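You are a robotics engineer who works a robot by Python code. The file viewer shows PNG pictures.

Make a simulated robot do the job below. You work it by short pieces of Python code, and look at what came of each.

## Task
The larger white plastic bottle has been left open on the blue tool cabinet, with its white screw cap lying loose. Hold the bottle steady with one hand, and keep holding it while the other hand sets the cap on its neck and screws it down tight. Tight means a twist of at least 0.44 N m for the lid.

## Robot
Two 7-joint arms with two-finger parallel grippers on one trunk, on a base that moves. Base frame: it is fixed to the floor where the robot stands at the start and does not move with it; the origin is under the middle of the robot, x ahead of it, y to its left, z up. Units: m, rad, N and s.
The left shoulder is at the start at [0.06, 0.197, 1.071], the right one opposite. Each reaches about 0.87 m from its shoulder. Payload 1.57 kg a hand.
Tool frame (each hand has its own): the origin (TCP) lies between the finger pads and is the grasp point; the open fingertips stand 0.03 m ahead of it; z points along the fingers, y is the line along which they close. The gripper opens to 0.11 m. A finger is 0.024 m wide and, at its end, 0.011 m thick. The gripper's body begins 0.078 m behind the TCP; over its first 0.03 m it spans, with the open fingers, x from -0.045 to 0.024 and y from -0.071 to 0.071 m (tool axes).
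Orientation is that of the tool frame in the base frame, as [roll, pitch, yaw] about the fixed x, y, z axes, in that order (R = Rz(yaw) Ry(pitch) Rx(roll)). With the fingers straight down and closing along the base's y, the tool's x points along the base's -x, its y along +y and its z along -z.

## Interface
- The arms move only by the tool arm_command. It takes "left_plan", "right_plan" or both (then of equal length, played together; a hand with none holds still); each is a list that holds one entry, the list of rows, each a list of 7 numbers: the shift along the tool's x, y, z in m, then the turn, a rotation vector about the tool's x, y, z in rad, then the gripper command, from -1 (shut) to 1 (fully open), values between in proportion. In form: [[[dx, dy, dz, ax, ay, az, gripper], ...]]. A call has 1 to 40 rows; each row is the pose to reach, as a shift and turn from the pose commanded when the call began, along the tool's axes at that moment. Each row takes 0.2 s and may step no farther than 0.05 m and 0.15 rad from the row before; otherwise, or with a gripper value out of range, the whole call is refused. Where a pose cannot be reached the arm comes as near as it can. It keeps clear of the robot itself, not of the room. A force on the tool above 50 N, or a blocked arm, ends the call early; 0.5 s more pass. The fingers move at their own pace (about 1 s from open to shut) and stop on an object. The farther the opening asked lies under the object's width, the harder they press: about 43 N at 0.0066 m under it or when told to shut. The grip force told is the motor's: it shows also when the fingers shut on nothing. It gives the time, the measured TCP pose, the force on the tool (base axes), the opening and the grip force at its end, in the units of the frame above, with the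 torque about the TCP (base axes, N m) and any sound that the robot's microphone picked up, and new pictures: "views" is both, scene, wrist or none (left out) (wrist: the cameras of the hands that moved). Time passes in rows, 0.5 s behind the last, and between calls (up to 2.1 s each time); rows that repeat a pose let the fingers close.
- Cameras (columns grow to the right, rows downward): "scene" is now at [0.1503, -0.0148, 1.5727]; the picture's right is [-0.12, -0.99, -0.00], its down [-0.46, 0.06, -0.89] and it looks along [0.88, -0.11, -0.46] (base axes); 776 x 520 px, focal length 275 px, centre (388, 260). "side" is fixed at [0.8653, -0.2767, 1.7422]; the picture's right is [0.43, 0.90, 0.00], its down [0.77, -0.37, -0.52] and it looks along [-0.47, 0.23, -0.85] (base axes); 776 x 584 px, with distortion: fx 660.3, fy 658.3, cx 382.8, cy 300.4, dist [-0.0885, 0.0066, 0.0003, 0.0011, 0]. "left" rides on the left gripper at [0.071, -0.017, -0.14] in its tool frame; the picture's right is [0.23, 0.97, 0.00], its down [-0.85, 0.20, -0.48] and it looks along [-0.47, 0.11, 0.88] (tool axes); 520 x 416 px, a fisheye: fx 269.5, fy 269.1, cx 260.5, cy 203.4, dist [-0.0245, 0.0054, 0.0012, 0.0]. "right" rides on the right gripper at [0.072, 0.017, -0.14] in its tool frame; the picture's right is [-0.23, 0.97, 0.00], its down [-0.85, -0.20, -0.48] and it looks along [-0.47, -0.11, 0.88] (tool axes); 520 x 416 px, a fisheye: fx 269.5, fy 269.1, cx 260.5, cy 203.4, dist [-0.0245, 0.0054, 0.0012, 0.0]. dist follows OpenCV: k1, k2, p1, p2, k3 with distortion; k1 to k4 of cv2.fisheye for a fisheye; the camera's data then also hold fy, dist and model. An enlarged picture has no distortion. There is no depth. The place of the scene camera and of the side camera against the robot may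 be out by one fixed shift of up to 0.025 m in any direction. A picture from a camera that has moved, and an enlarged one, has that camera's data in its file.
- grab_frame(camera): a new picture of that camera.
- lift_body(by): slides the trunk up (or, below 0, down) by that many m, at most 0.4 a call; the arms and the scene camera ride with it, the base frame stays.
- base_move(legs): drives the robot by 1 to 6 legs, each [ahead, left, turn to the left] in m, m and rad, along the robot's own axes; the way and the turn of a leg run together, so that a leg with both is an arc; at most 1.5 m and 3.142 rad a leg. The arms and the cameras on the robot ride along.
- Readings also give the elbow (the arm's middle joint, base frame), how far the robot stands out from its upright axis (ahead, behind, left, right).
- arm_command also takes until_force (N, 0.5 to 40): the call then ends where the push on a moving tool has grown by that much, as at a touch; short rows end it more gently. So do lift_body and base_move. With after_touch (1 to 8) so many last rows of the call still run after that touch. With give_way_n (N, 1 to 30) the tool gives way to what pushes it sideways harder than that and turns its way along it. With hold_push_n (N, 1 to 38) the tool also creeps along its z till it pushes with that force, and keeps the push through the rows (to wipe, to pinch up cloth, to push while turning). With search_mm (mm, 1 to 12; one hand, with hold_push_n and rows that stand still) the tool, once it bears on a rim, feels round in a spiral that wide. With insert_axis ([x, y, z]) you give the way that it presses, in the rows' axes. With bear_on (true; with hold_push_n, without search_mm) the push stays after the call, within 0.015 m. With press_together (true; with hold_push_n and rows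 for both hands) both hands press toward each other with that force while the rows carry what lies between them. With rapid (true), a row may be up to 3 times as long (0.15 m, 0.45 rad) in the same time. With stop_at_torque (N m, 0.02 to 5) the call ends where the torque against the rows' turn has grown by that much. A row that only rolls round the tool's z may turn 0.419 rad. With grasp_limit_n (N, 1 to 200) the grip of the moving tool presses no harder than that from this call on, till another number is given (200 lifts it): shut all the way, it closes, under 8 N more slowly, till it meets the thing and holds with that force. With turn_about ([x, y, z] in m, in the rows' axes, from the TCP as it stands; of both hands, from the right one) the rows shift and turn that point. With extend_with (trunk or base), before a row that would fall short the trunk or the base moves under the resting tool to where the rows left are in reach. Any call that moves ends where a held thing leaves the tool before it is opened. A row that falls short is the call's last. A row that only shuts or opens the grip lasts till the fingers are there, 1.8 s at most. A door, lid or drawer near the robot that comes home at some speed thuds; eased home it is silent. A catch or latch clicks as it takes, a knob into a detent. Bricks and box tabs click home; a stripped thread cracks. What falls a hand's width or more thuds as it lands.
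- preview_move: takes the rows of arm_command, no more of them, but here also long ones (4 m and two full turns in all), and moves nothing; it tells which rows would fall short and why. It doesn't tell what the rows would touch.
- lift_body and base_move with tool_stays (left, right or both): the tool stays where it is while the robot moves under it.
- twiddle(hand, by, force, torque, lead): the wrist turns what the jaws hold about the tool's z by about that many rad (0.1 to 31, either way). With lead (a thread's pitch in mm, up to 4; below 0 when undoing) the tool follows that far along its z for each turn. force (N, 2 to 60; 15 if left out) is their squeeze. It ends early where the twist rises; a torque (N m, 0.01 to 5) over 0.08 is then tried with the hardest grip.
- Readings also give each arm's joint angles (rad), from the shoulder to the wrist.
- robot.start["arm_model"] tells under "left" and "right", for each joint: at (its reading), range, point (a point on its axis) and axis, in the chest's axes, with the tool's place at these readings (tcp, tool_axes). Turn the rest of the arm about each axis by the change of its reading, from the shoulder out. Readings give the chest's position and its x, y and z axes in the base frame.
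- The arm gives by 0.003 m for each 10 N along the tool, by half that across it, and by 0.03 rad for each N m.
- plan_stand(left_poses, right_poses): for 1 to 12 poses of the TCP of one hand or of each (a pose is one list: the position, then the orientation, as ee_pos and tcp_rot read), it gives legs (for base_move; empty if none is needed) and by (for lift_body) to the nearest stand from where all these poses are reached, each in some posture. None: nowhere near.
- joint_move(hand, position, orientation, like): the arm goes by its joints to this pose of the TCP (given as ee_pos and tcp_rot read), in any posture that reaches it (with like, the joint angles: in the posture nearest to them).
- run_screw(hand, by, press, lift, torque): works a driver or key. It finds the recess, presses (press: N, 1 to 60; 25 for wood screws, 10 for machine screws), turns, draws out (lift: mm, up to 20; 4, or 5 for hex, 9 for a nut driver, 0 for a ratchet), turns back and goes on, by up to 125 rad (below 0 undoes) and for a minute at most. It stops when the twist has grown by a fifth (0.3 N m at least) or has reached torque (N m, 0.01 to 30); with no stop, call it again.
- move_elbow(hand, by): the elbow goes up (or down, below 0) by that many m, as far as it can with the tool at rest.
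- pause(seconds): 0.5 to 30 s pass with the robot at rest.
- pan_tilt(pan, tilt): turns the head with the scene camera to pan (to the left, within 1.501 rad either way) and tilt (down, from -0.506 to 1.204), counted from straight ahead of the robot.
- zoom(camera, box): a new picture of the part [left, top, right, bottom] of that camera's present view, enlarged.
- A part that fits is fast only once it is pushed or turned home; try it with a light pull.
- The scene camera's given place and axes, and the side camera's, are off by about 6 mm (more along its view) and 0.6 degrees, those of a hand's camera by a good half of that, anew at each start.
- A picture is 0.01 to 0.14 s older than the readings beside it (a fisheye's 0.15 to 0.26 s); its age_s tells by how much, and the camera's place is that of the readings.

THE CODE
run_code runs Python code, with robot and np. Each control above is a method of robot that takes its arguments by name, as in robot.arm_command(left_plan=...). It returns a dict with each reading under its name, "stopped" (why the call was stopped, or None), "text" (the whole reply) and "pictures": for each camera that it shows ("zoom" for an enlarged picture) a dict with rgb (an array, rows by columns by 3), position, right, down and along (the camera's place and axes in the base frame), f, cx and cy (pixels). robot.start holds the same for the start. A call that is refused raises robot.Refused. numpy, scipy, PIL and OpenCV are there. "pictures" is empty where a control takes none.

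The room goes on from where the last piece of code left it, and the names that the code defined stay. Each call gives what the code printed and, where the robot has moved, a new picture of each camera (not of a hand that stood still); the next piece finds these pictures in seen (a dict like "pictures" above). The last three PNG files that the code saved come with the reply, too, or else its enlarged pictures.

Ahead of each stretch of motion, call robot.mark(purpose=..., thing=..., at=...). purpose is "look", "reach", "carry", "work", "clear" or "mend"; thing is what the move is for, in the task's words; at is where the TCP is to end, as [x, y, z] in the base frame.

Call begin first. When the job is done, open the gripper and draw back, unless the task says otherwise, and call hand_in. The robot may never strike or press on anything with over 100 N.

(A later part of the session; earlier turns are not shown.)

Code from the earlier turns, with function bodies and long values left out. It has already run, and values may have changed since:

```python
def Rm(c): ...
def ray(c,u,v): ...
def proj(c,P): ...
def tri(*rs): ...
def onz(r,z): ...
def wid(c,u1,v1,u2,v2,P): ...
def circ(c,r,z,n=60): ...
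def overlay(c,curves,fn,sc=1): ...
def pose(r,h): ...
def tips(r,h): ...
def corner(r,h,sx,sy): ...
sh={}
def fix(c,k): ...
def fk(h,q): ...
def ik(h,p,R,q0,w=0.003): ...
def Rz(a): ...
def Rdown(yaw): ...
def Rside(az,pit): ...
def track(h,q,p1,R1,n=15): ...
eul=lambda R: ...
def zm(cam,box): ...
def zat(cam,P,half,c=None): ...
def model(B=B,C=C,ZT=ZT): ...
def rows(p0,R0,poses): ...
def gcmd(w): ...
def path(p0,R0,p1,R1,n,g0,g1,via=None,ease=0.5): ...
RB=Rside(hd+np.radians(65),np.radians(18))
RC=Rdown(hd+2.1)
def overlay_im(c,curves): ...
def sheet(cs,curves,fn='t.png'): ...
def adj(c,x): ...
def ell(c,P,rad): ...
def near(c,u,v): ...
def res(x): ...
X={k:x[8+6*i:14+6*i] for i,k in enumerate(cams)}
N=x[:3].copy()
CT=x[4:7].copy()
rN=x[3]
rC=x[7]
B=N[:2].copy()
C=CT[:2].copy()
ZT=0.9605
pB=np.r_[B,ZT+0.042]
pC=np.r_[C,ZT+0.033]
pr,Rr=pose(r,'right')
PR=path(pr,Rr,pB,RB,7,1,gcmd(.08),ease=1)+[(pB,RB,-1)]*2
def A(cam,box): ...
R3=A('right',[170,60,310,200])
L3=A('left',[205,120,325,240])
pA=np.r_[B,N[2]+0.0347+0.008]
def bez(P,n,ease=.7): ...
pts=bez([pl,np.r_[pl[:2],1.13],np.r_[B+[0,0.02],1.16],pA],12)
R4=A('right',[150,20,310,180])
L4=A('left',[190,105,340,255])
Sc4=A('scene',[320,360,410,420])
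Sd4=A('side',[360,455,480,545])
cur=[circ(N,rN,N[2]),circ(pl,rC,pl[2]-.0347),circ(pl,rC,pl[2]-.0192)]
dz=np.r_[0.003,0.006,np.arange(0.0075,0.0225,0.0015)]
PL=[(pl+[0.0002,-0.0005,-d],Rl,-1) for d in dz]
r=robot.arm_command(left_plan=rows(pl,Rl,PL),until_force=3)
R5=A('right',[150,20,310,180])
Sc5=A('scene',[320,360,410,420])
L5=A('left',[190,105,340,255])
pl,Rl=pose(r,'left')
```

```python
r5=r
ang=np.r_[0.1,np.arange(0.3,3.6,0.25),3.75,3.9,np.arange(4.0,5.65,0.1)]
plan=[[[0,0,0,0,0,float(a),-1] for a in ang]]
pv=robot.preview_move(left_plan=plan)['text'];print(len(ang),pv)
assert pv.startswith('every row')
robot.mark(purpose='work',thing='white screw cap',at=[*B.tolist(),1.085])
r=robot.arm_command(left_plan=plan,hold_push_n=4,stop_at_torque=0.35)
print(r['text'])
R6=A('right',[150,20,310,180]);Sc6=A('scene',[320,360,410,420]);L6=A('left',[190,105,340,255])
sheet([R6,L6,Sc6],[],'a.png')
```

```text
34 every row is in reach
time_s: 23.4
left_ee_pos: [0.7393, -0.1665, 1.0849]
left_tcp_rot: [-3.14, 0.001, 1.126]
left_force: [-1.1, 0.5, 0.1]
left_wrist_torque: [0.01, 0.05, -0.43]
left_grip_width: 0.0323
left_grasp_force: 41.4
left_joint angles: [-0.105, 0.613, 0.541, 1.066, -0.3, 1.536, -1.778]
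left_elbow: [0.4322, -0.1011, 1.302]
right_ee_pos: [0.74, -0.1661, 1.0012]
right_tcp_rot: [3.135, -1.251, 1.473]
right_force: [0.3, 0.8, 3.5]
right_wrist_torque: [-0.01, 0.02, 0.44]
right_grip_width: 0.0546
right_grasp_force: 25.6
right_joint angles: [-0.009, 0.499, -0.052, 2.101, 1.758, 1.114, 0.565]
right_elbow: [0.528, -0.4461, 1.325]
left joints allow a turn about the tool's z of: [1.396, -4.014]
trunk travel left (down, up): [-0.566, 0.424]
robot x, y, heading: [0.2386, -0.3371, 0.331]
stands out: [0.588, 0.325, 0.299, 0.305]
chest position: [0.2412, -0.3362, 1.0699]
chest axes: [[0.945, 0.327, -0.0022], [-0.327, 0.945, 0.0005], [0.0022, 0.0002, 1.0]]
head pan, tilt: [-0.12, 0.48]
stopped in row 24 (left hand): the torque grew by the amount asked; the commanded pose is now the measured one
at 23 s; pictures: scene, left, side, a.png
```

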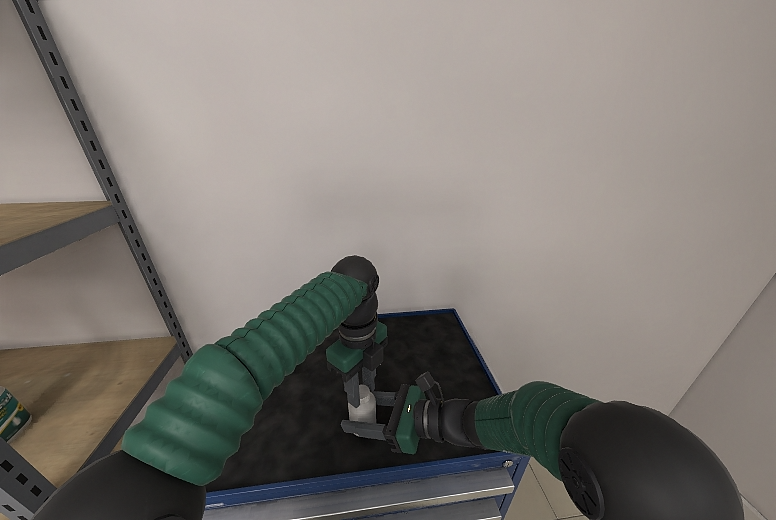

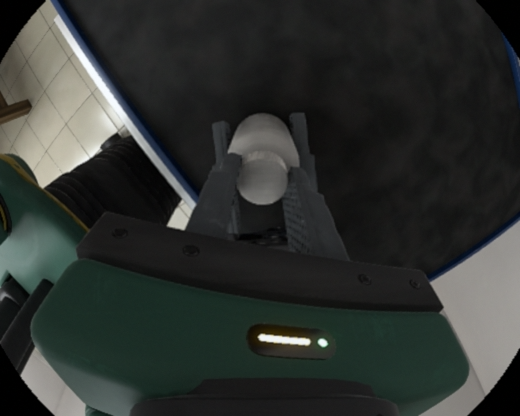

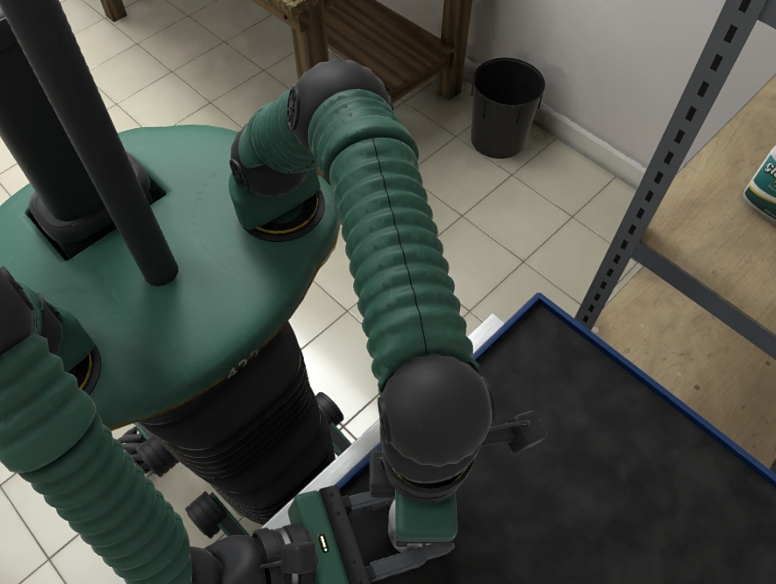

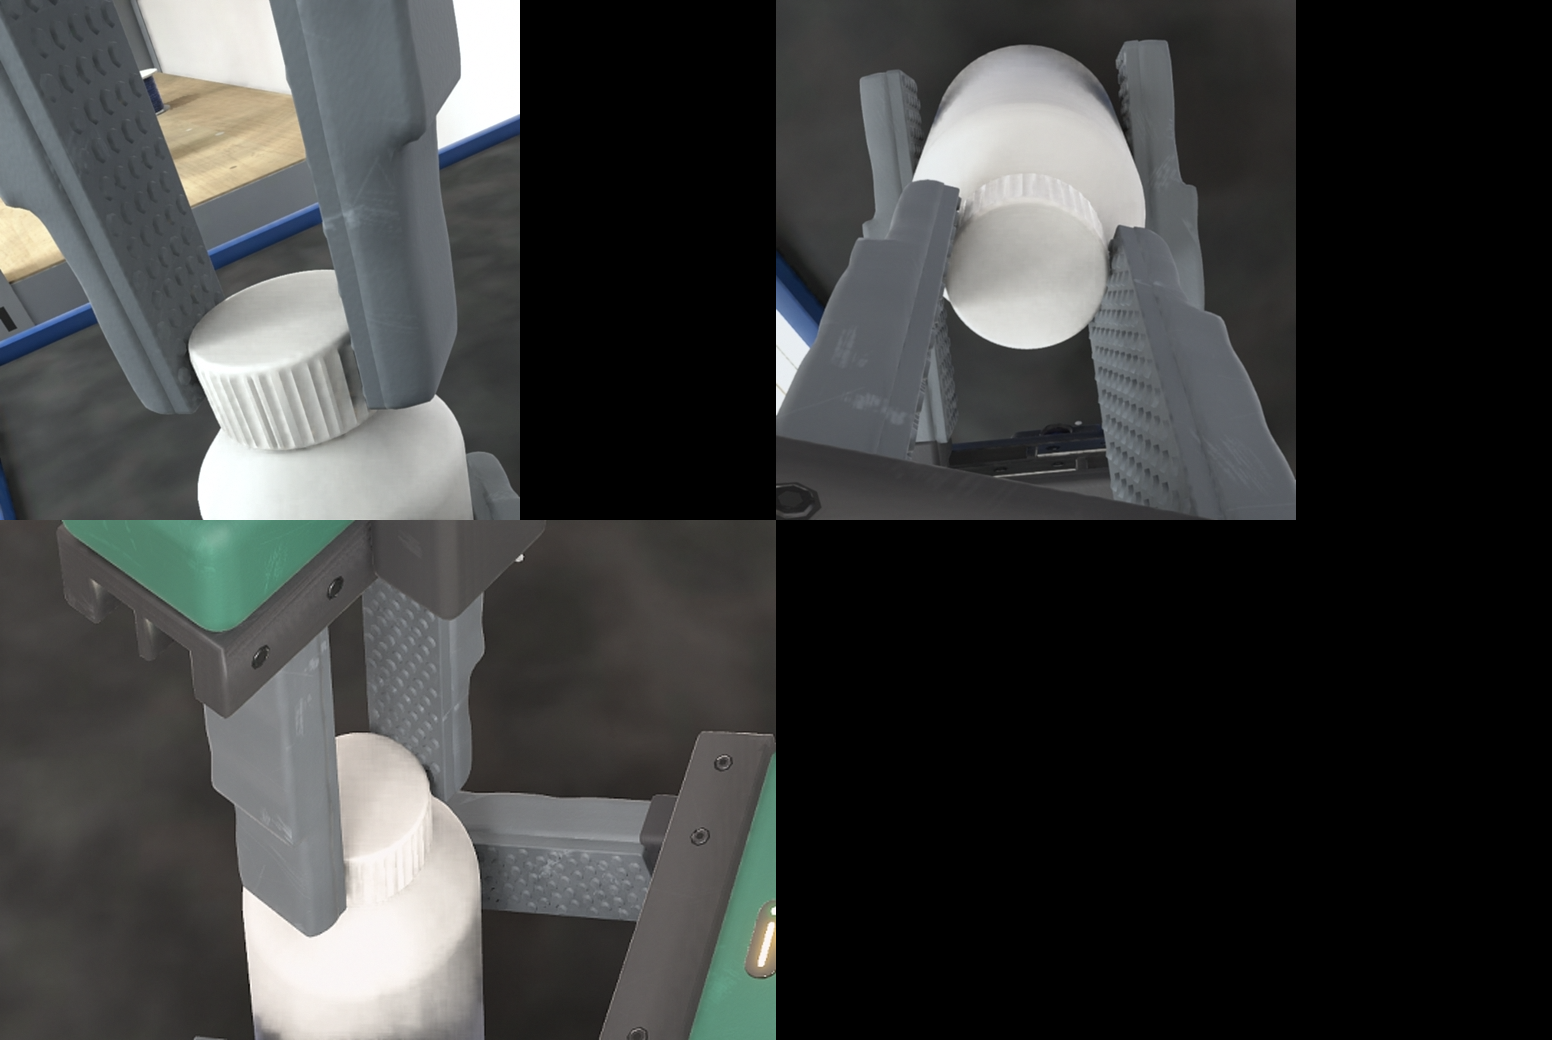

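```python
r6=r
robot.mark(purpose='work',thing='white screw cap',at=r['left_ee_pos'])
r=robot.arm_command(left_plan=[[[0,0,0,0,0,float(a),-1] for a in (0.02,0.035,0.05,0.06,0.07)]],stop_at_torque=1.2)
print(r['text'])
R7=A('right',[150,20,310,180]);L7=A('left',[190,105,340,255])
sheet([R6,L6,R7,L7],[],'a.png')
```

```text
time_s: 24.7
left_ee_pos: [0.7396, -0.1662, 1.0849]
left_tcp_rot: [3.141, 0.003, 1.087]
left_force: [-0.5, -1.3, 1.1]
left_wrist_torque: [-0.08, 0.02, 0.37]
left_grip_width: 0.0323
left_grasp_force: 41.5
left_joint angles: [-0.099, 0.614, 0.548, 1.066, -0.302, 1.534, -1.813]
left_elbow: [0.4354, -0.1011, 1.306]
right_ee_pos: [0.7404, -0.1659, 1.0012]
right_tcp_rot: [3.131, -1.25, 1.452]
right_force: [-0.7, 1.0, 2.6]
right_wrist_torque: [-0.06, 0.0, -0.35]
right_grip_width: 0.0546
right_grasp_force: 25.3
right_joint angles: [-0.014, 0.487, -0.049, 2.121, 1.791, 1.096, 0.552]
right_elbow: [0.5298, -0.4437, 1.3286]
left joints allow a turn about the tool's z of: [1.396, -4.014]
trunk travel left (down, up): [-0.566, 0.424]
robot x, y, heading: [0.2386, -0.3371, 0.331]
stands out: [0.591, 0.325, 0.299, 0.305]
chest position: [0.241, -0.3361, 1.0698]
chest axes: [[0.945, 0.327, -0.002], [-0.327, 0.945, 0.0004], [0.0021, 0.0002, 1.0]]
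head pan, tilt: [-0.12, 0.48]
at 25 s; pictures: scene, side, a.png
```

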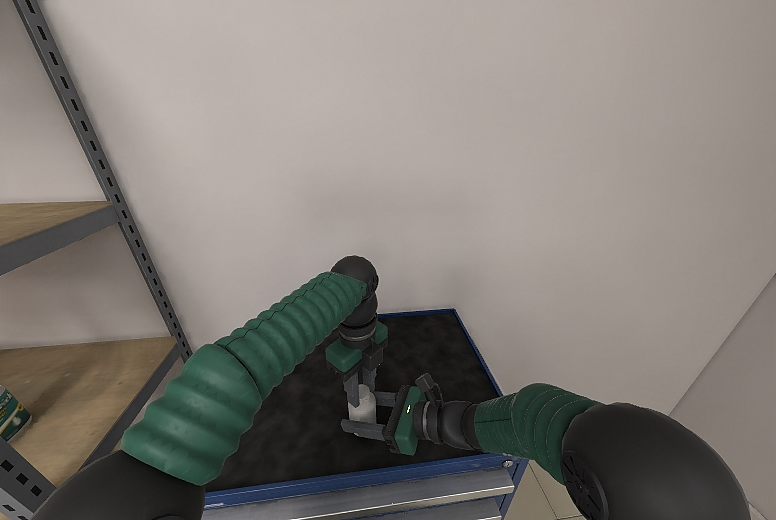

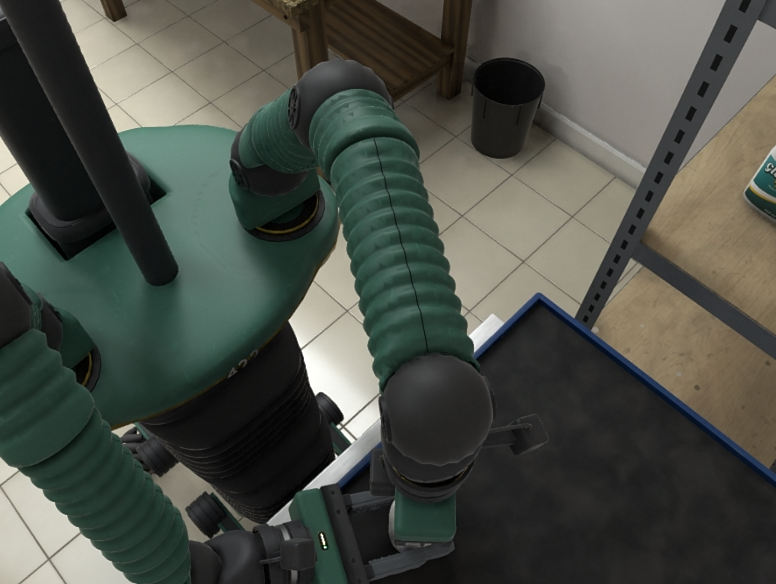

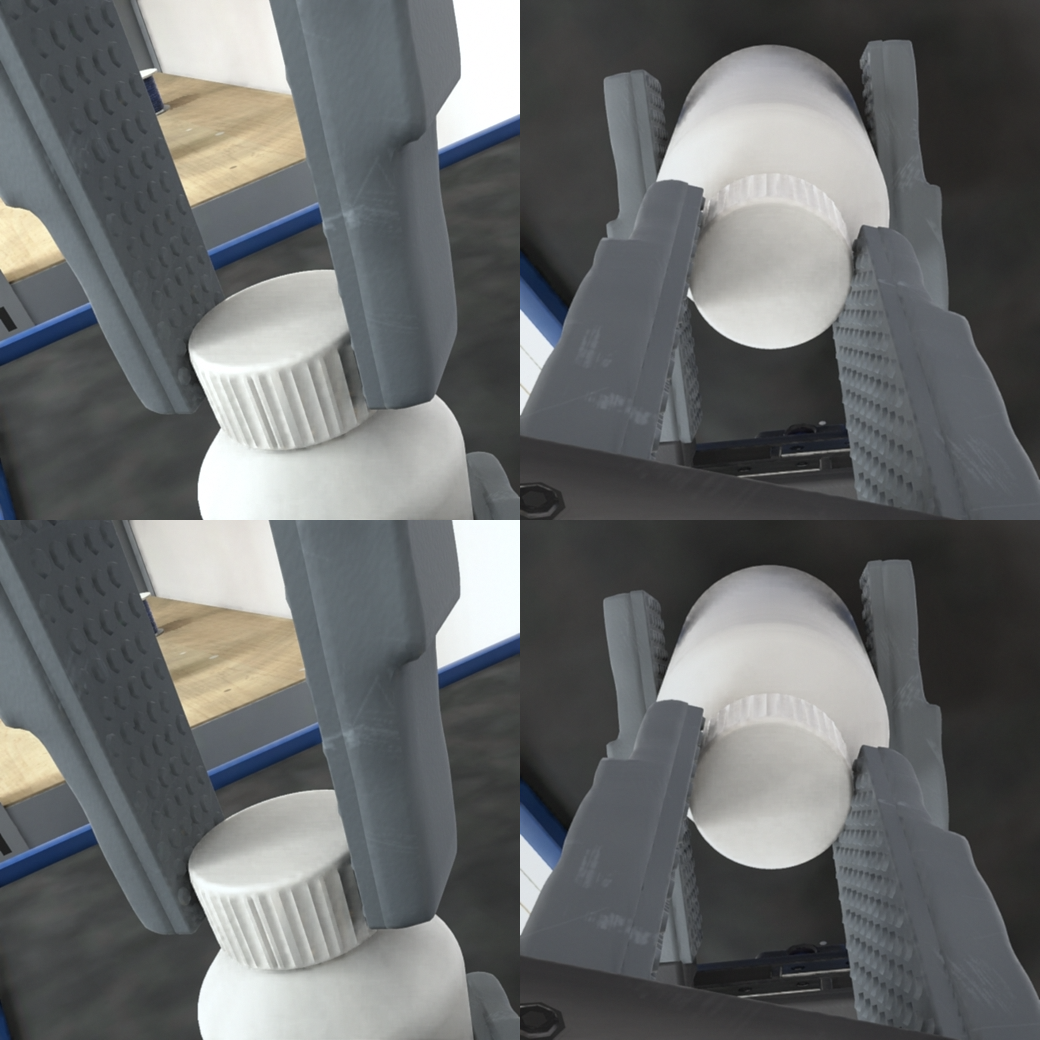

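```python
r7=r
r=robot.arm_command(left_plan=[[[0,0,0,0,0,float(a),-1] for a in (0.01,0.02,0.03)]],stop_at_torque=0.5)
print(r['text'])
R8=A('right',[150,20,310,180]);L8=A('left',[190,105,340,255])
sheet([R7,L7,R8,L8],[],'a.png')
```

```text
time_s: 25.5
left_ee_pos: [0.7391, -0.1662, 1.085]
left_tcp_rot: [3.139, 0.001, 1.058]
left_force: [-1.1, -1.6, 1.9]
left_wrist_torque: [-0.21, 0.12, 0.57]
left_grip_width: 0.0323
left_grasp_force: 41.4
left_joint angles: [-0.094, 0.609, 0.553, 1.077, -0.305, 1.525, -1.84]
left_elbow: [0.4361, -0.1031, 1.3067]
right_ee_pos: [0.7403, -0.1659, 1.0012]
right_tcp_rot: [3.12, -1.25, 1.458]
right_force: [-0.4, 1.0, 2.4]
right_wrist_torque: [0.0, -0.06, -0.57]
right_grip_width: 0.0546
right_grasp_force: 25.7
right_joint angles: [-0.016, 0.485, -0.049, 2.126, 1.799, 1.091, 0.545]
right_elbow: [0.5253, -0.4462, 1.3313]
left joints allow a turn about the tool's z of: [1.222, -4.189]
trunk travel left (down, up): [-0.566, 0.424]
robot x, y, heading: [0.2386, -0.3371, 0.331]
stands out: [0.592, 0.325, 0.299, 0.305]
chest position: [0.2409, -0.3361, 1.0698]
chest axes: [[0.945, 0.327, -0.0019], [-0.327, 0.945, 0.0004], [0.0019, 0.0002, 1.0]]
head pan, tilt: [-0.12, 0.48]
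at 26 s; pictures: scene, side, a.png
```

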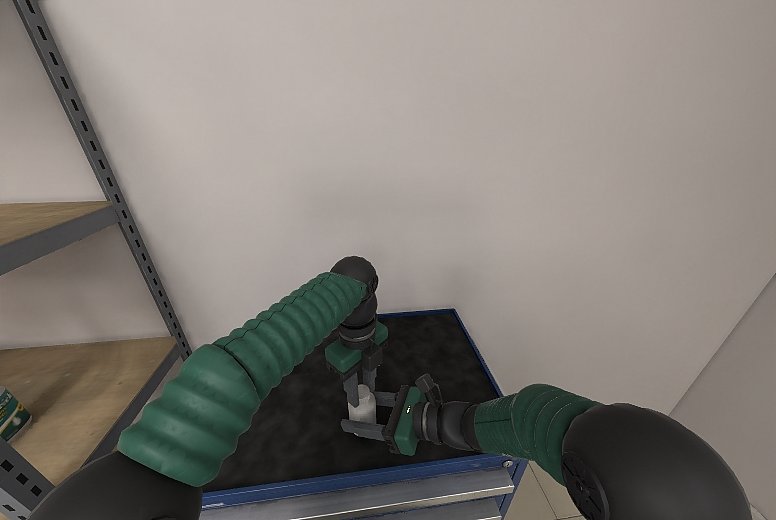

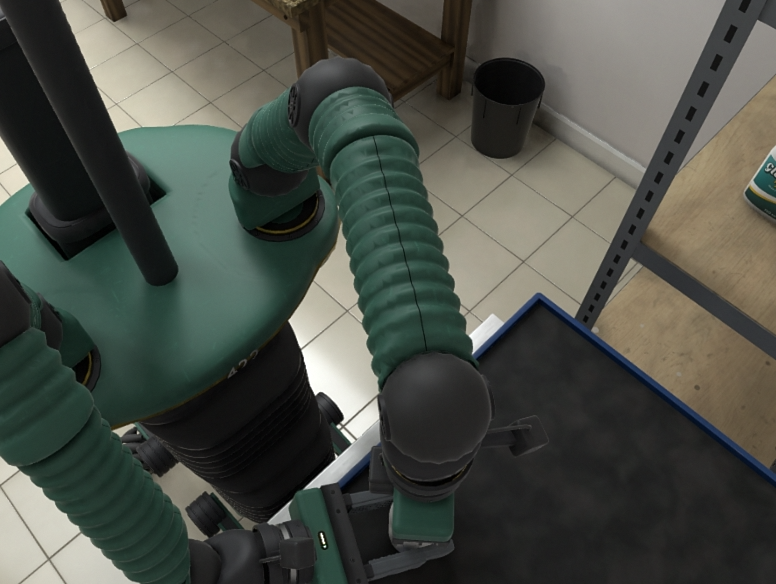

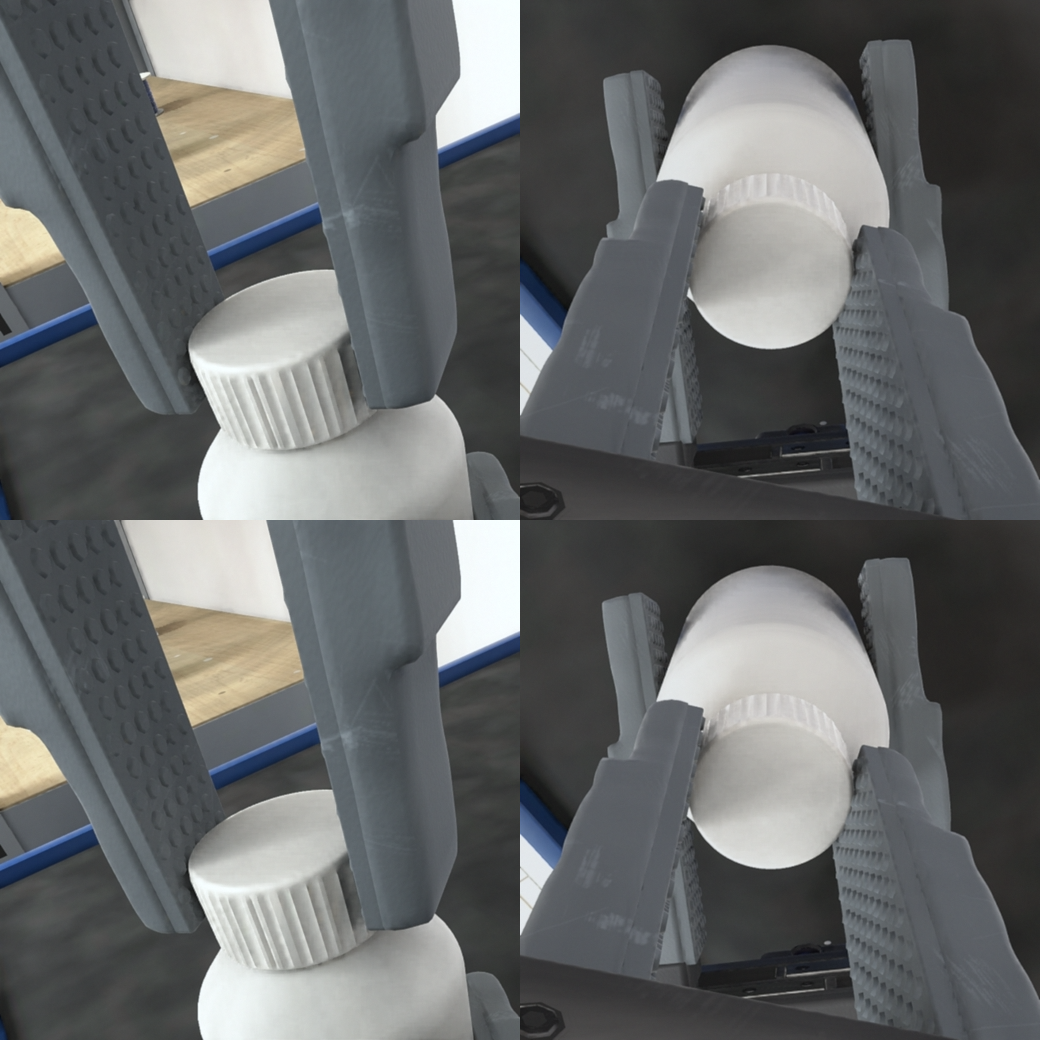

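```python
r8=r
g=robot.grab_frame(camera='right')
if 'left_wrist_torque' not in g:
    g=r=robot.pause(seconds=0.5)
print(g['text'])
```

```text
time_s: 26.0
left_ee_pos: [0.7393, -0.1663, 1.0849]
left_tcp_rot: [3.14, -0.003, 1.057]
left_force: [0.1, -2.3, 1.3]
left_mean force: [-0.09, -2.14, 0.77]
left_wrist_torque: [-0.18, 0.14, 0.61]
left_grip_width: 0.0323
left_grasp_force: 40.9
left_joint angles: [-0.096, 0.611, 0.553, 1.073, -0.307, 1.529, -1.84]
left_elbow: [0.433, -0.1025, 1.3067]
right_ee_pos: [0.7404, -0.1659, 1.0012]
right_tcp_rot: [3.127, -1.251, 1.451]
right_force: [-0.6, 1.3, 2.8]
right_mean force: [-0.66, 1.53, 1.93]
right_wrist_torque: [-0.01, -0.09, -0.57]
right_grip_width: 0.0546
right_grasp_force: 25.9
right_joint angles: [-0.016, 0.485, -0.049, 2.126, 1.799, 1.094, 0.545]
right_elbow: [0.5253, -0.4462, 1.3313]
trunk travel left (down, up): [-0.566, 0.424]
robot x, y, heading: [0.2386, -0.3371, 0.331]
stands out: [0.592, 0.325, 0.299, 0.305]
chest position: [0.241, -0.3361, 1.0699]
chest axes: [[0.945, 0.327, -0.002], [-0.327, 0.945, 0.0004], [0.002, 0.0002, 1.0]]
head pan, tilt: [-0.12, 0.48]
at 26 s; pictures: scene, side
```

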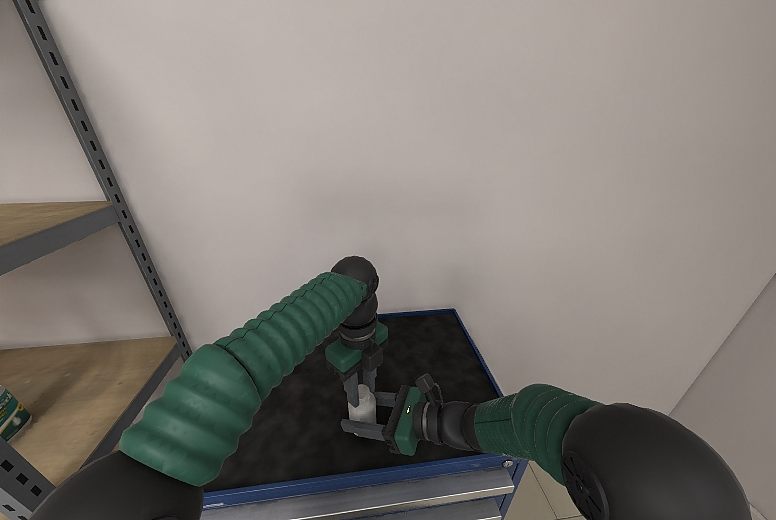

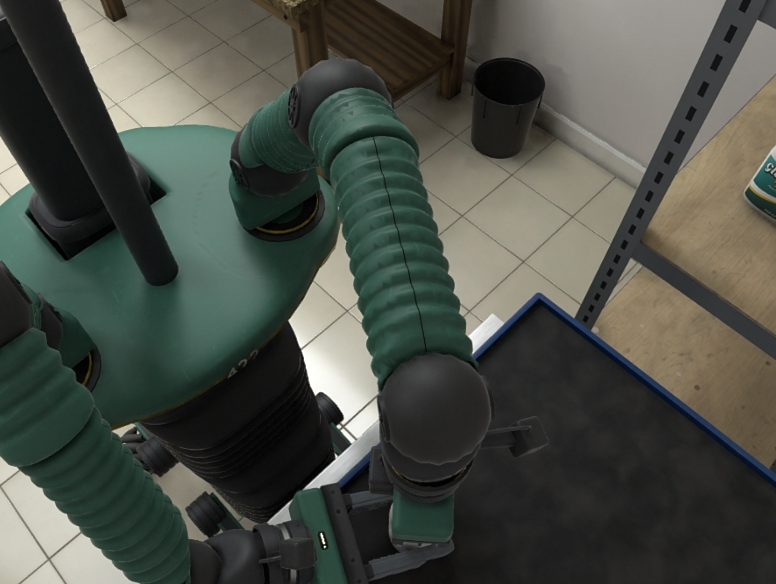

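```python
pl,Rl=pose(r,'left');pr,Rr=pose(r,'right')
eL=pl+np.array([-0.08,0.09,0.09]); eR=pr-0.13*Rr[:,2]+[0,0,0.01]
PL=[(pl,Rl,gcmd(.065))]+[(p,Rl,1) for p in bez([pl,pl+[0,0,.07],pl+[-.02,.02,.09],eL],10)]
robot.mark(purpose='clear',thing='white screw cap',at=eL.tolist())
pv=robot.preview_move(left_plan=rows(pl,Rl,PL))['text'];print(pv);assert pv.startswith('every row')
r=robot.arm_command(left_plan=rows(pl,Rl,PL));print(r['text'])
assert r['stopped'] is None
pr,Rr=pose(r,'right')
PR=[(pr,Rr,gcmd(.085))]+path(pr,Rr,eR,Rr,7,1,1,ease=1)
robot.mark(purpose='clear',thing='larger white plastic bottle',at=eR.tolist())
r=robot.arm_command(right_plan=rows(pr,Rr,PR));print(r['text'])
R9=A('right',[175,45,335,205]);Sc9=A('scene',[315,375,415,442]);Sd9=A('side',[360,475,480,565])
sheet([R9,Sc9,Sd9],[circ(N,.028,ZT+.003)],'a.png')
```

```text
every row is in reach
time_s: 29.2
left_ee_pos: [0.6606, -0.0767, 1.1757]
left_tcp_rot: [3.14, 0.0, 1.039]
left_force: [0.6, -0.6, 0.5]
left_wrist_torque: [-0.02, 0.04, 0.01]
left_grip_width: 0.1093
left_grasp_force: 0.0
left_joint angles: [0.18, 0.337, 0.557, 1.178, -0.176, 1.672, -2.101]
left_elbow: [0.3541, -0.0846, 1.3538]
right_ee_pos: [0.7401, -0.1659, 1.0012]
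right_tcp_rot: [3.134, -1.249, 1.463]
right_force: [-1.7, 0.3, 1.5]
right_wrist_torque: [-0.04, 0.02, -0.01]
right_grip_width: 0.0546
right_grasp_force: 25.8
right_joint angles: [-0.012, 0.492, -0.051, 2.112, 1.775, 1.105, 0.557]
right_elbow: [0.5286, -0.4478, 1.3301]
left joints allow a turn about the tool's z of: [1.047, -5.236]
trunk travel left (down, up): [-0.566, 0.424]
robot x, y, heading: [0.2386, -0.3371, 0.331]
stands out: [0.578, 0.325, 0.299, 0.305]
chest position: [0.2408, -0.3359, 1.0698]
chest axes: [[0.945, 0.327, -0.0019], [-0.327, 0.945, 0.0002], [0.0019, 0.0005, 1.0]]
head pan, tilt: [-0.12, 0.48]
time_s: 31.7
left_ee_pos: [0.6611, -0.077, 1.1755]
left_tcp_rot: [3.141, 0.0, 1.039]
left_force: [-0.6, 0.3, -0.1]
left_wrist_torque: [0.01, 0.01, 0.0]
left_grip_width: 0.1093
left_grasp_force: 0.1
left_joint angles: [0.178, 0.339, 0.557, 1.175, -0.178, 1.674, -2.101]
left_elbow: [0.3532, -0.084, 1.3542]
right_ee_pos: [0.7248, -0.2888, 1.0516]
right_tcp_rot: [3.125, -1.25, 1.471]
right_force: [1.3, 0.5, -0.6]
right_wrist_torque: [0.02, 0.01, 0.02]
right_grip_width: 0.1099
right_grasp_force: 0.0
right_joint angles: [0.199, 0.293, -0.195, 2.22, 1.464, 1.321, 0.651]
right_elbow: [0.4812, -0.4932, 1.359]
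right joints allow a turn about the tool's z of: [2.269, -3.665]
trunk travel left (down, up): [-0.566, 0.424]
robot x, y, heading: [0.2386, -0.3371, 0.331]
stands out: [0.549, 0.326, 0.299, 0.376]
chest position: [0.241, -0.3362, 1.0698]
chest axes: [[0.945, 0.327, -0.0021], [-0.327, 0.945, 0.0005], [0.0021, 0.0002, 1.0]]
head pan, tilt: [-0.12, 0.48]
at 32 s; pictures: scene, right, left, side, a.png
```

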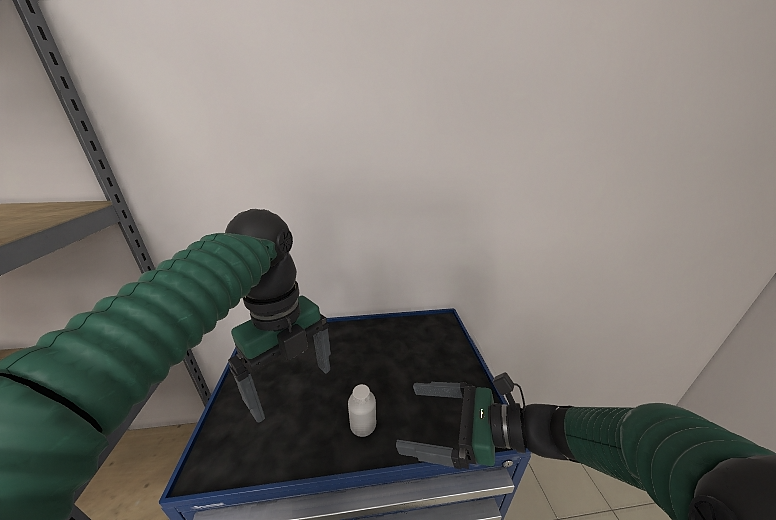

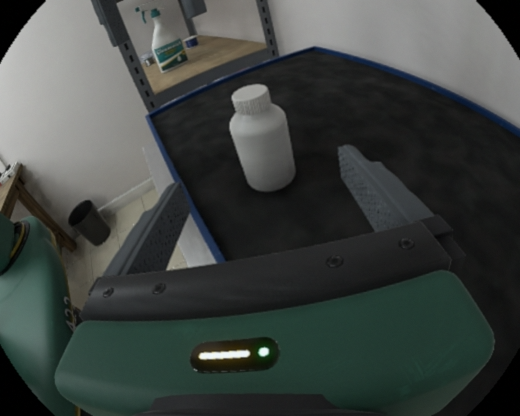

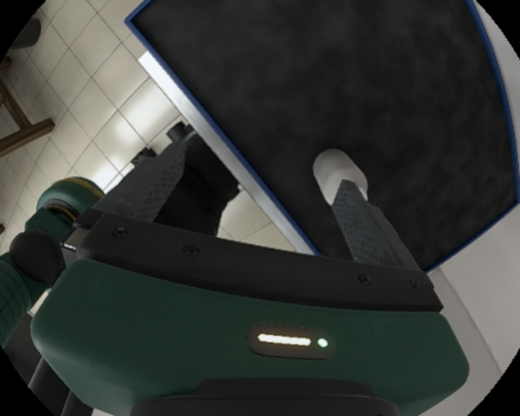

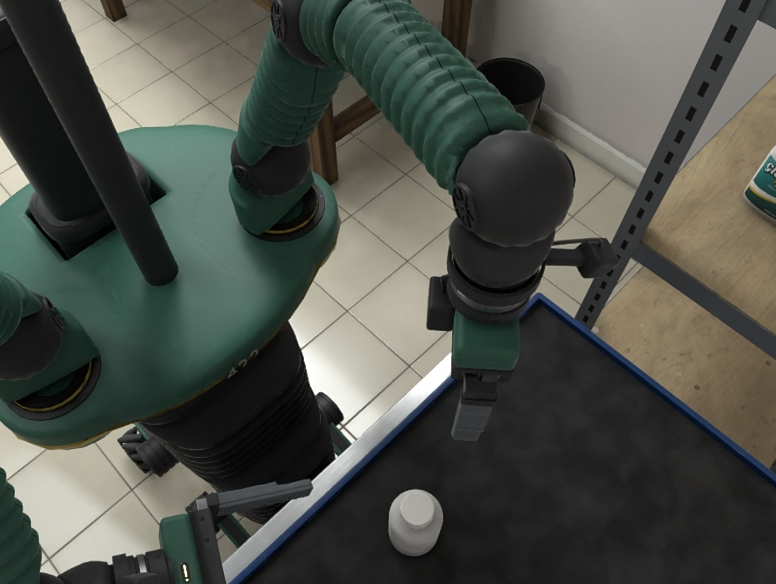

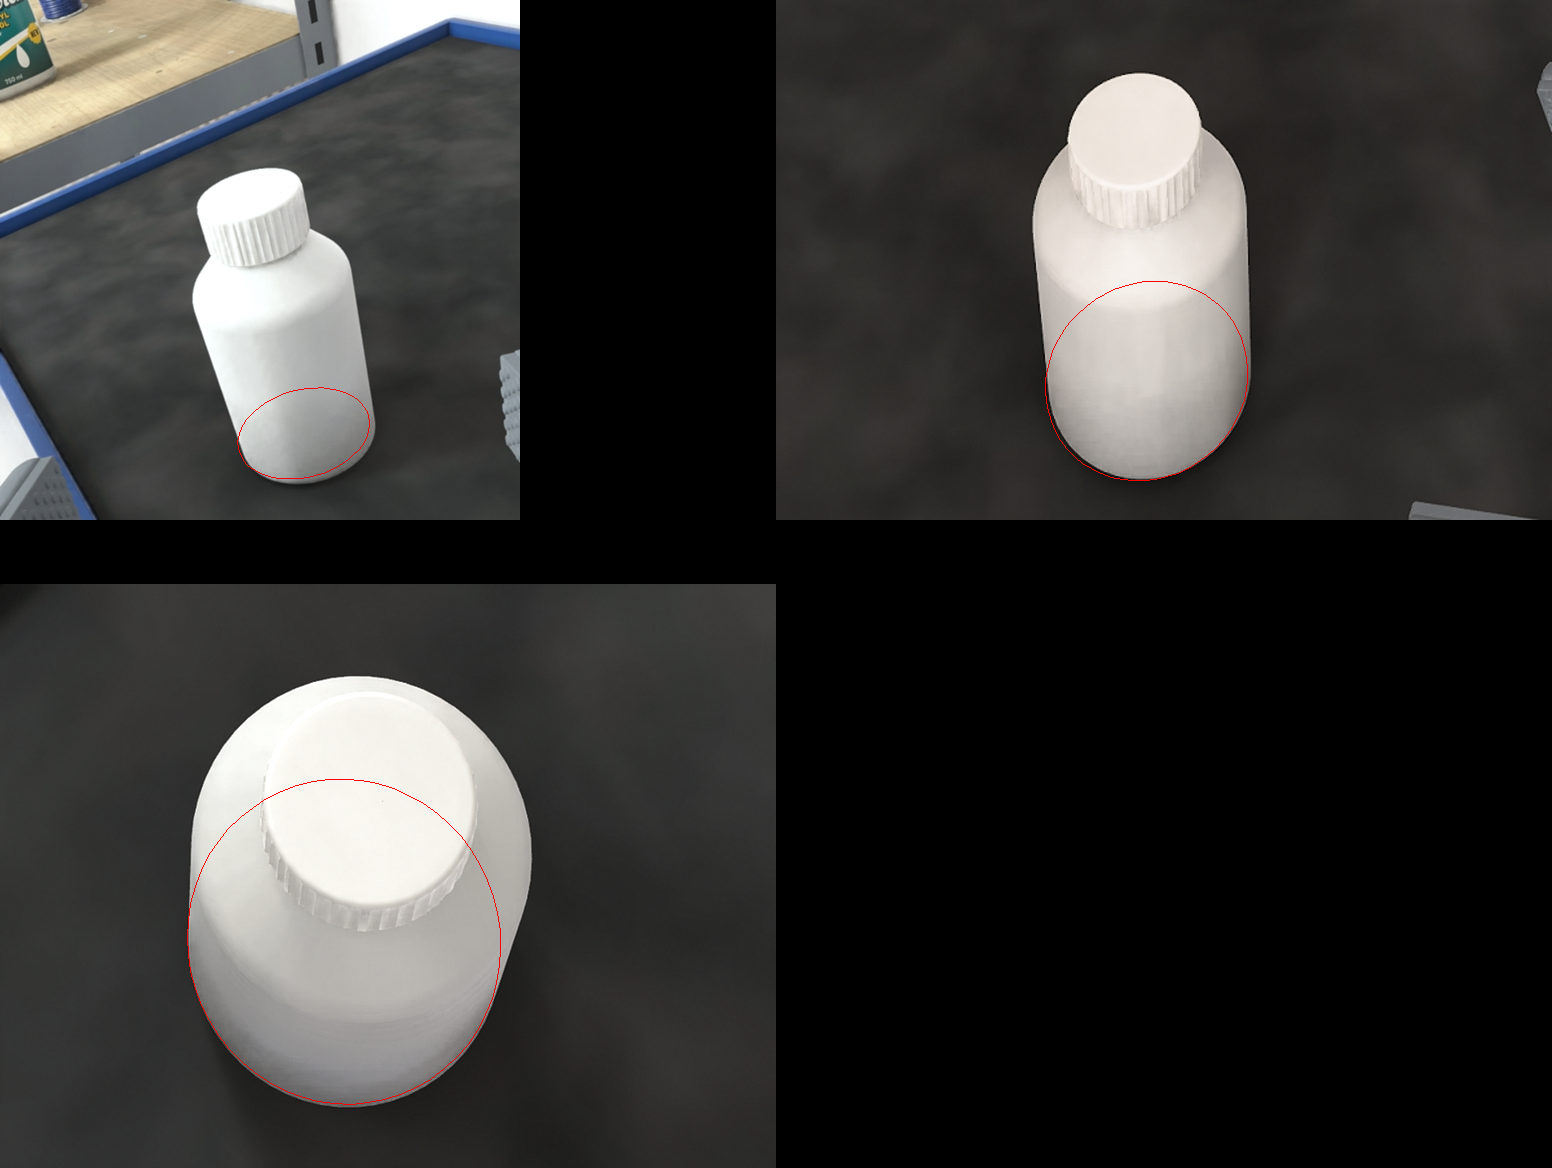

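Request:
hand_in()

```text
Handed in.
```

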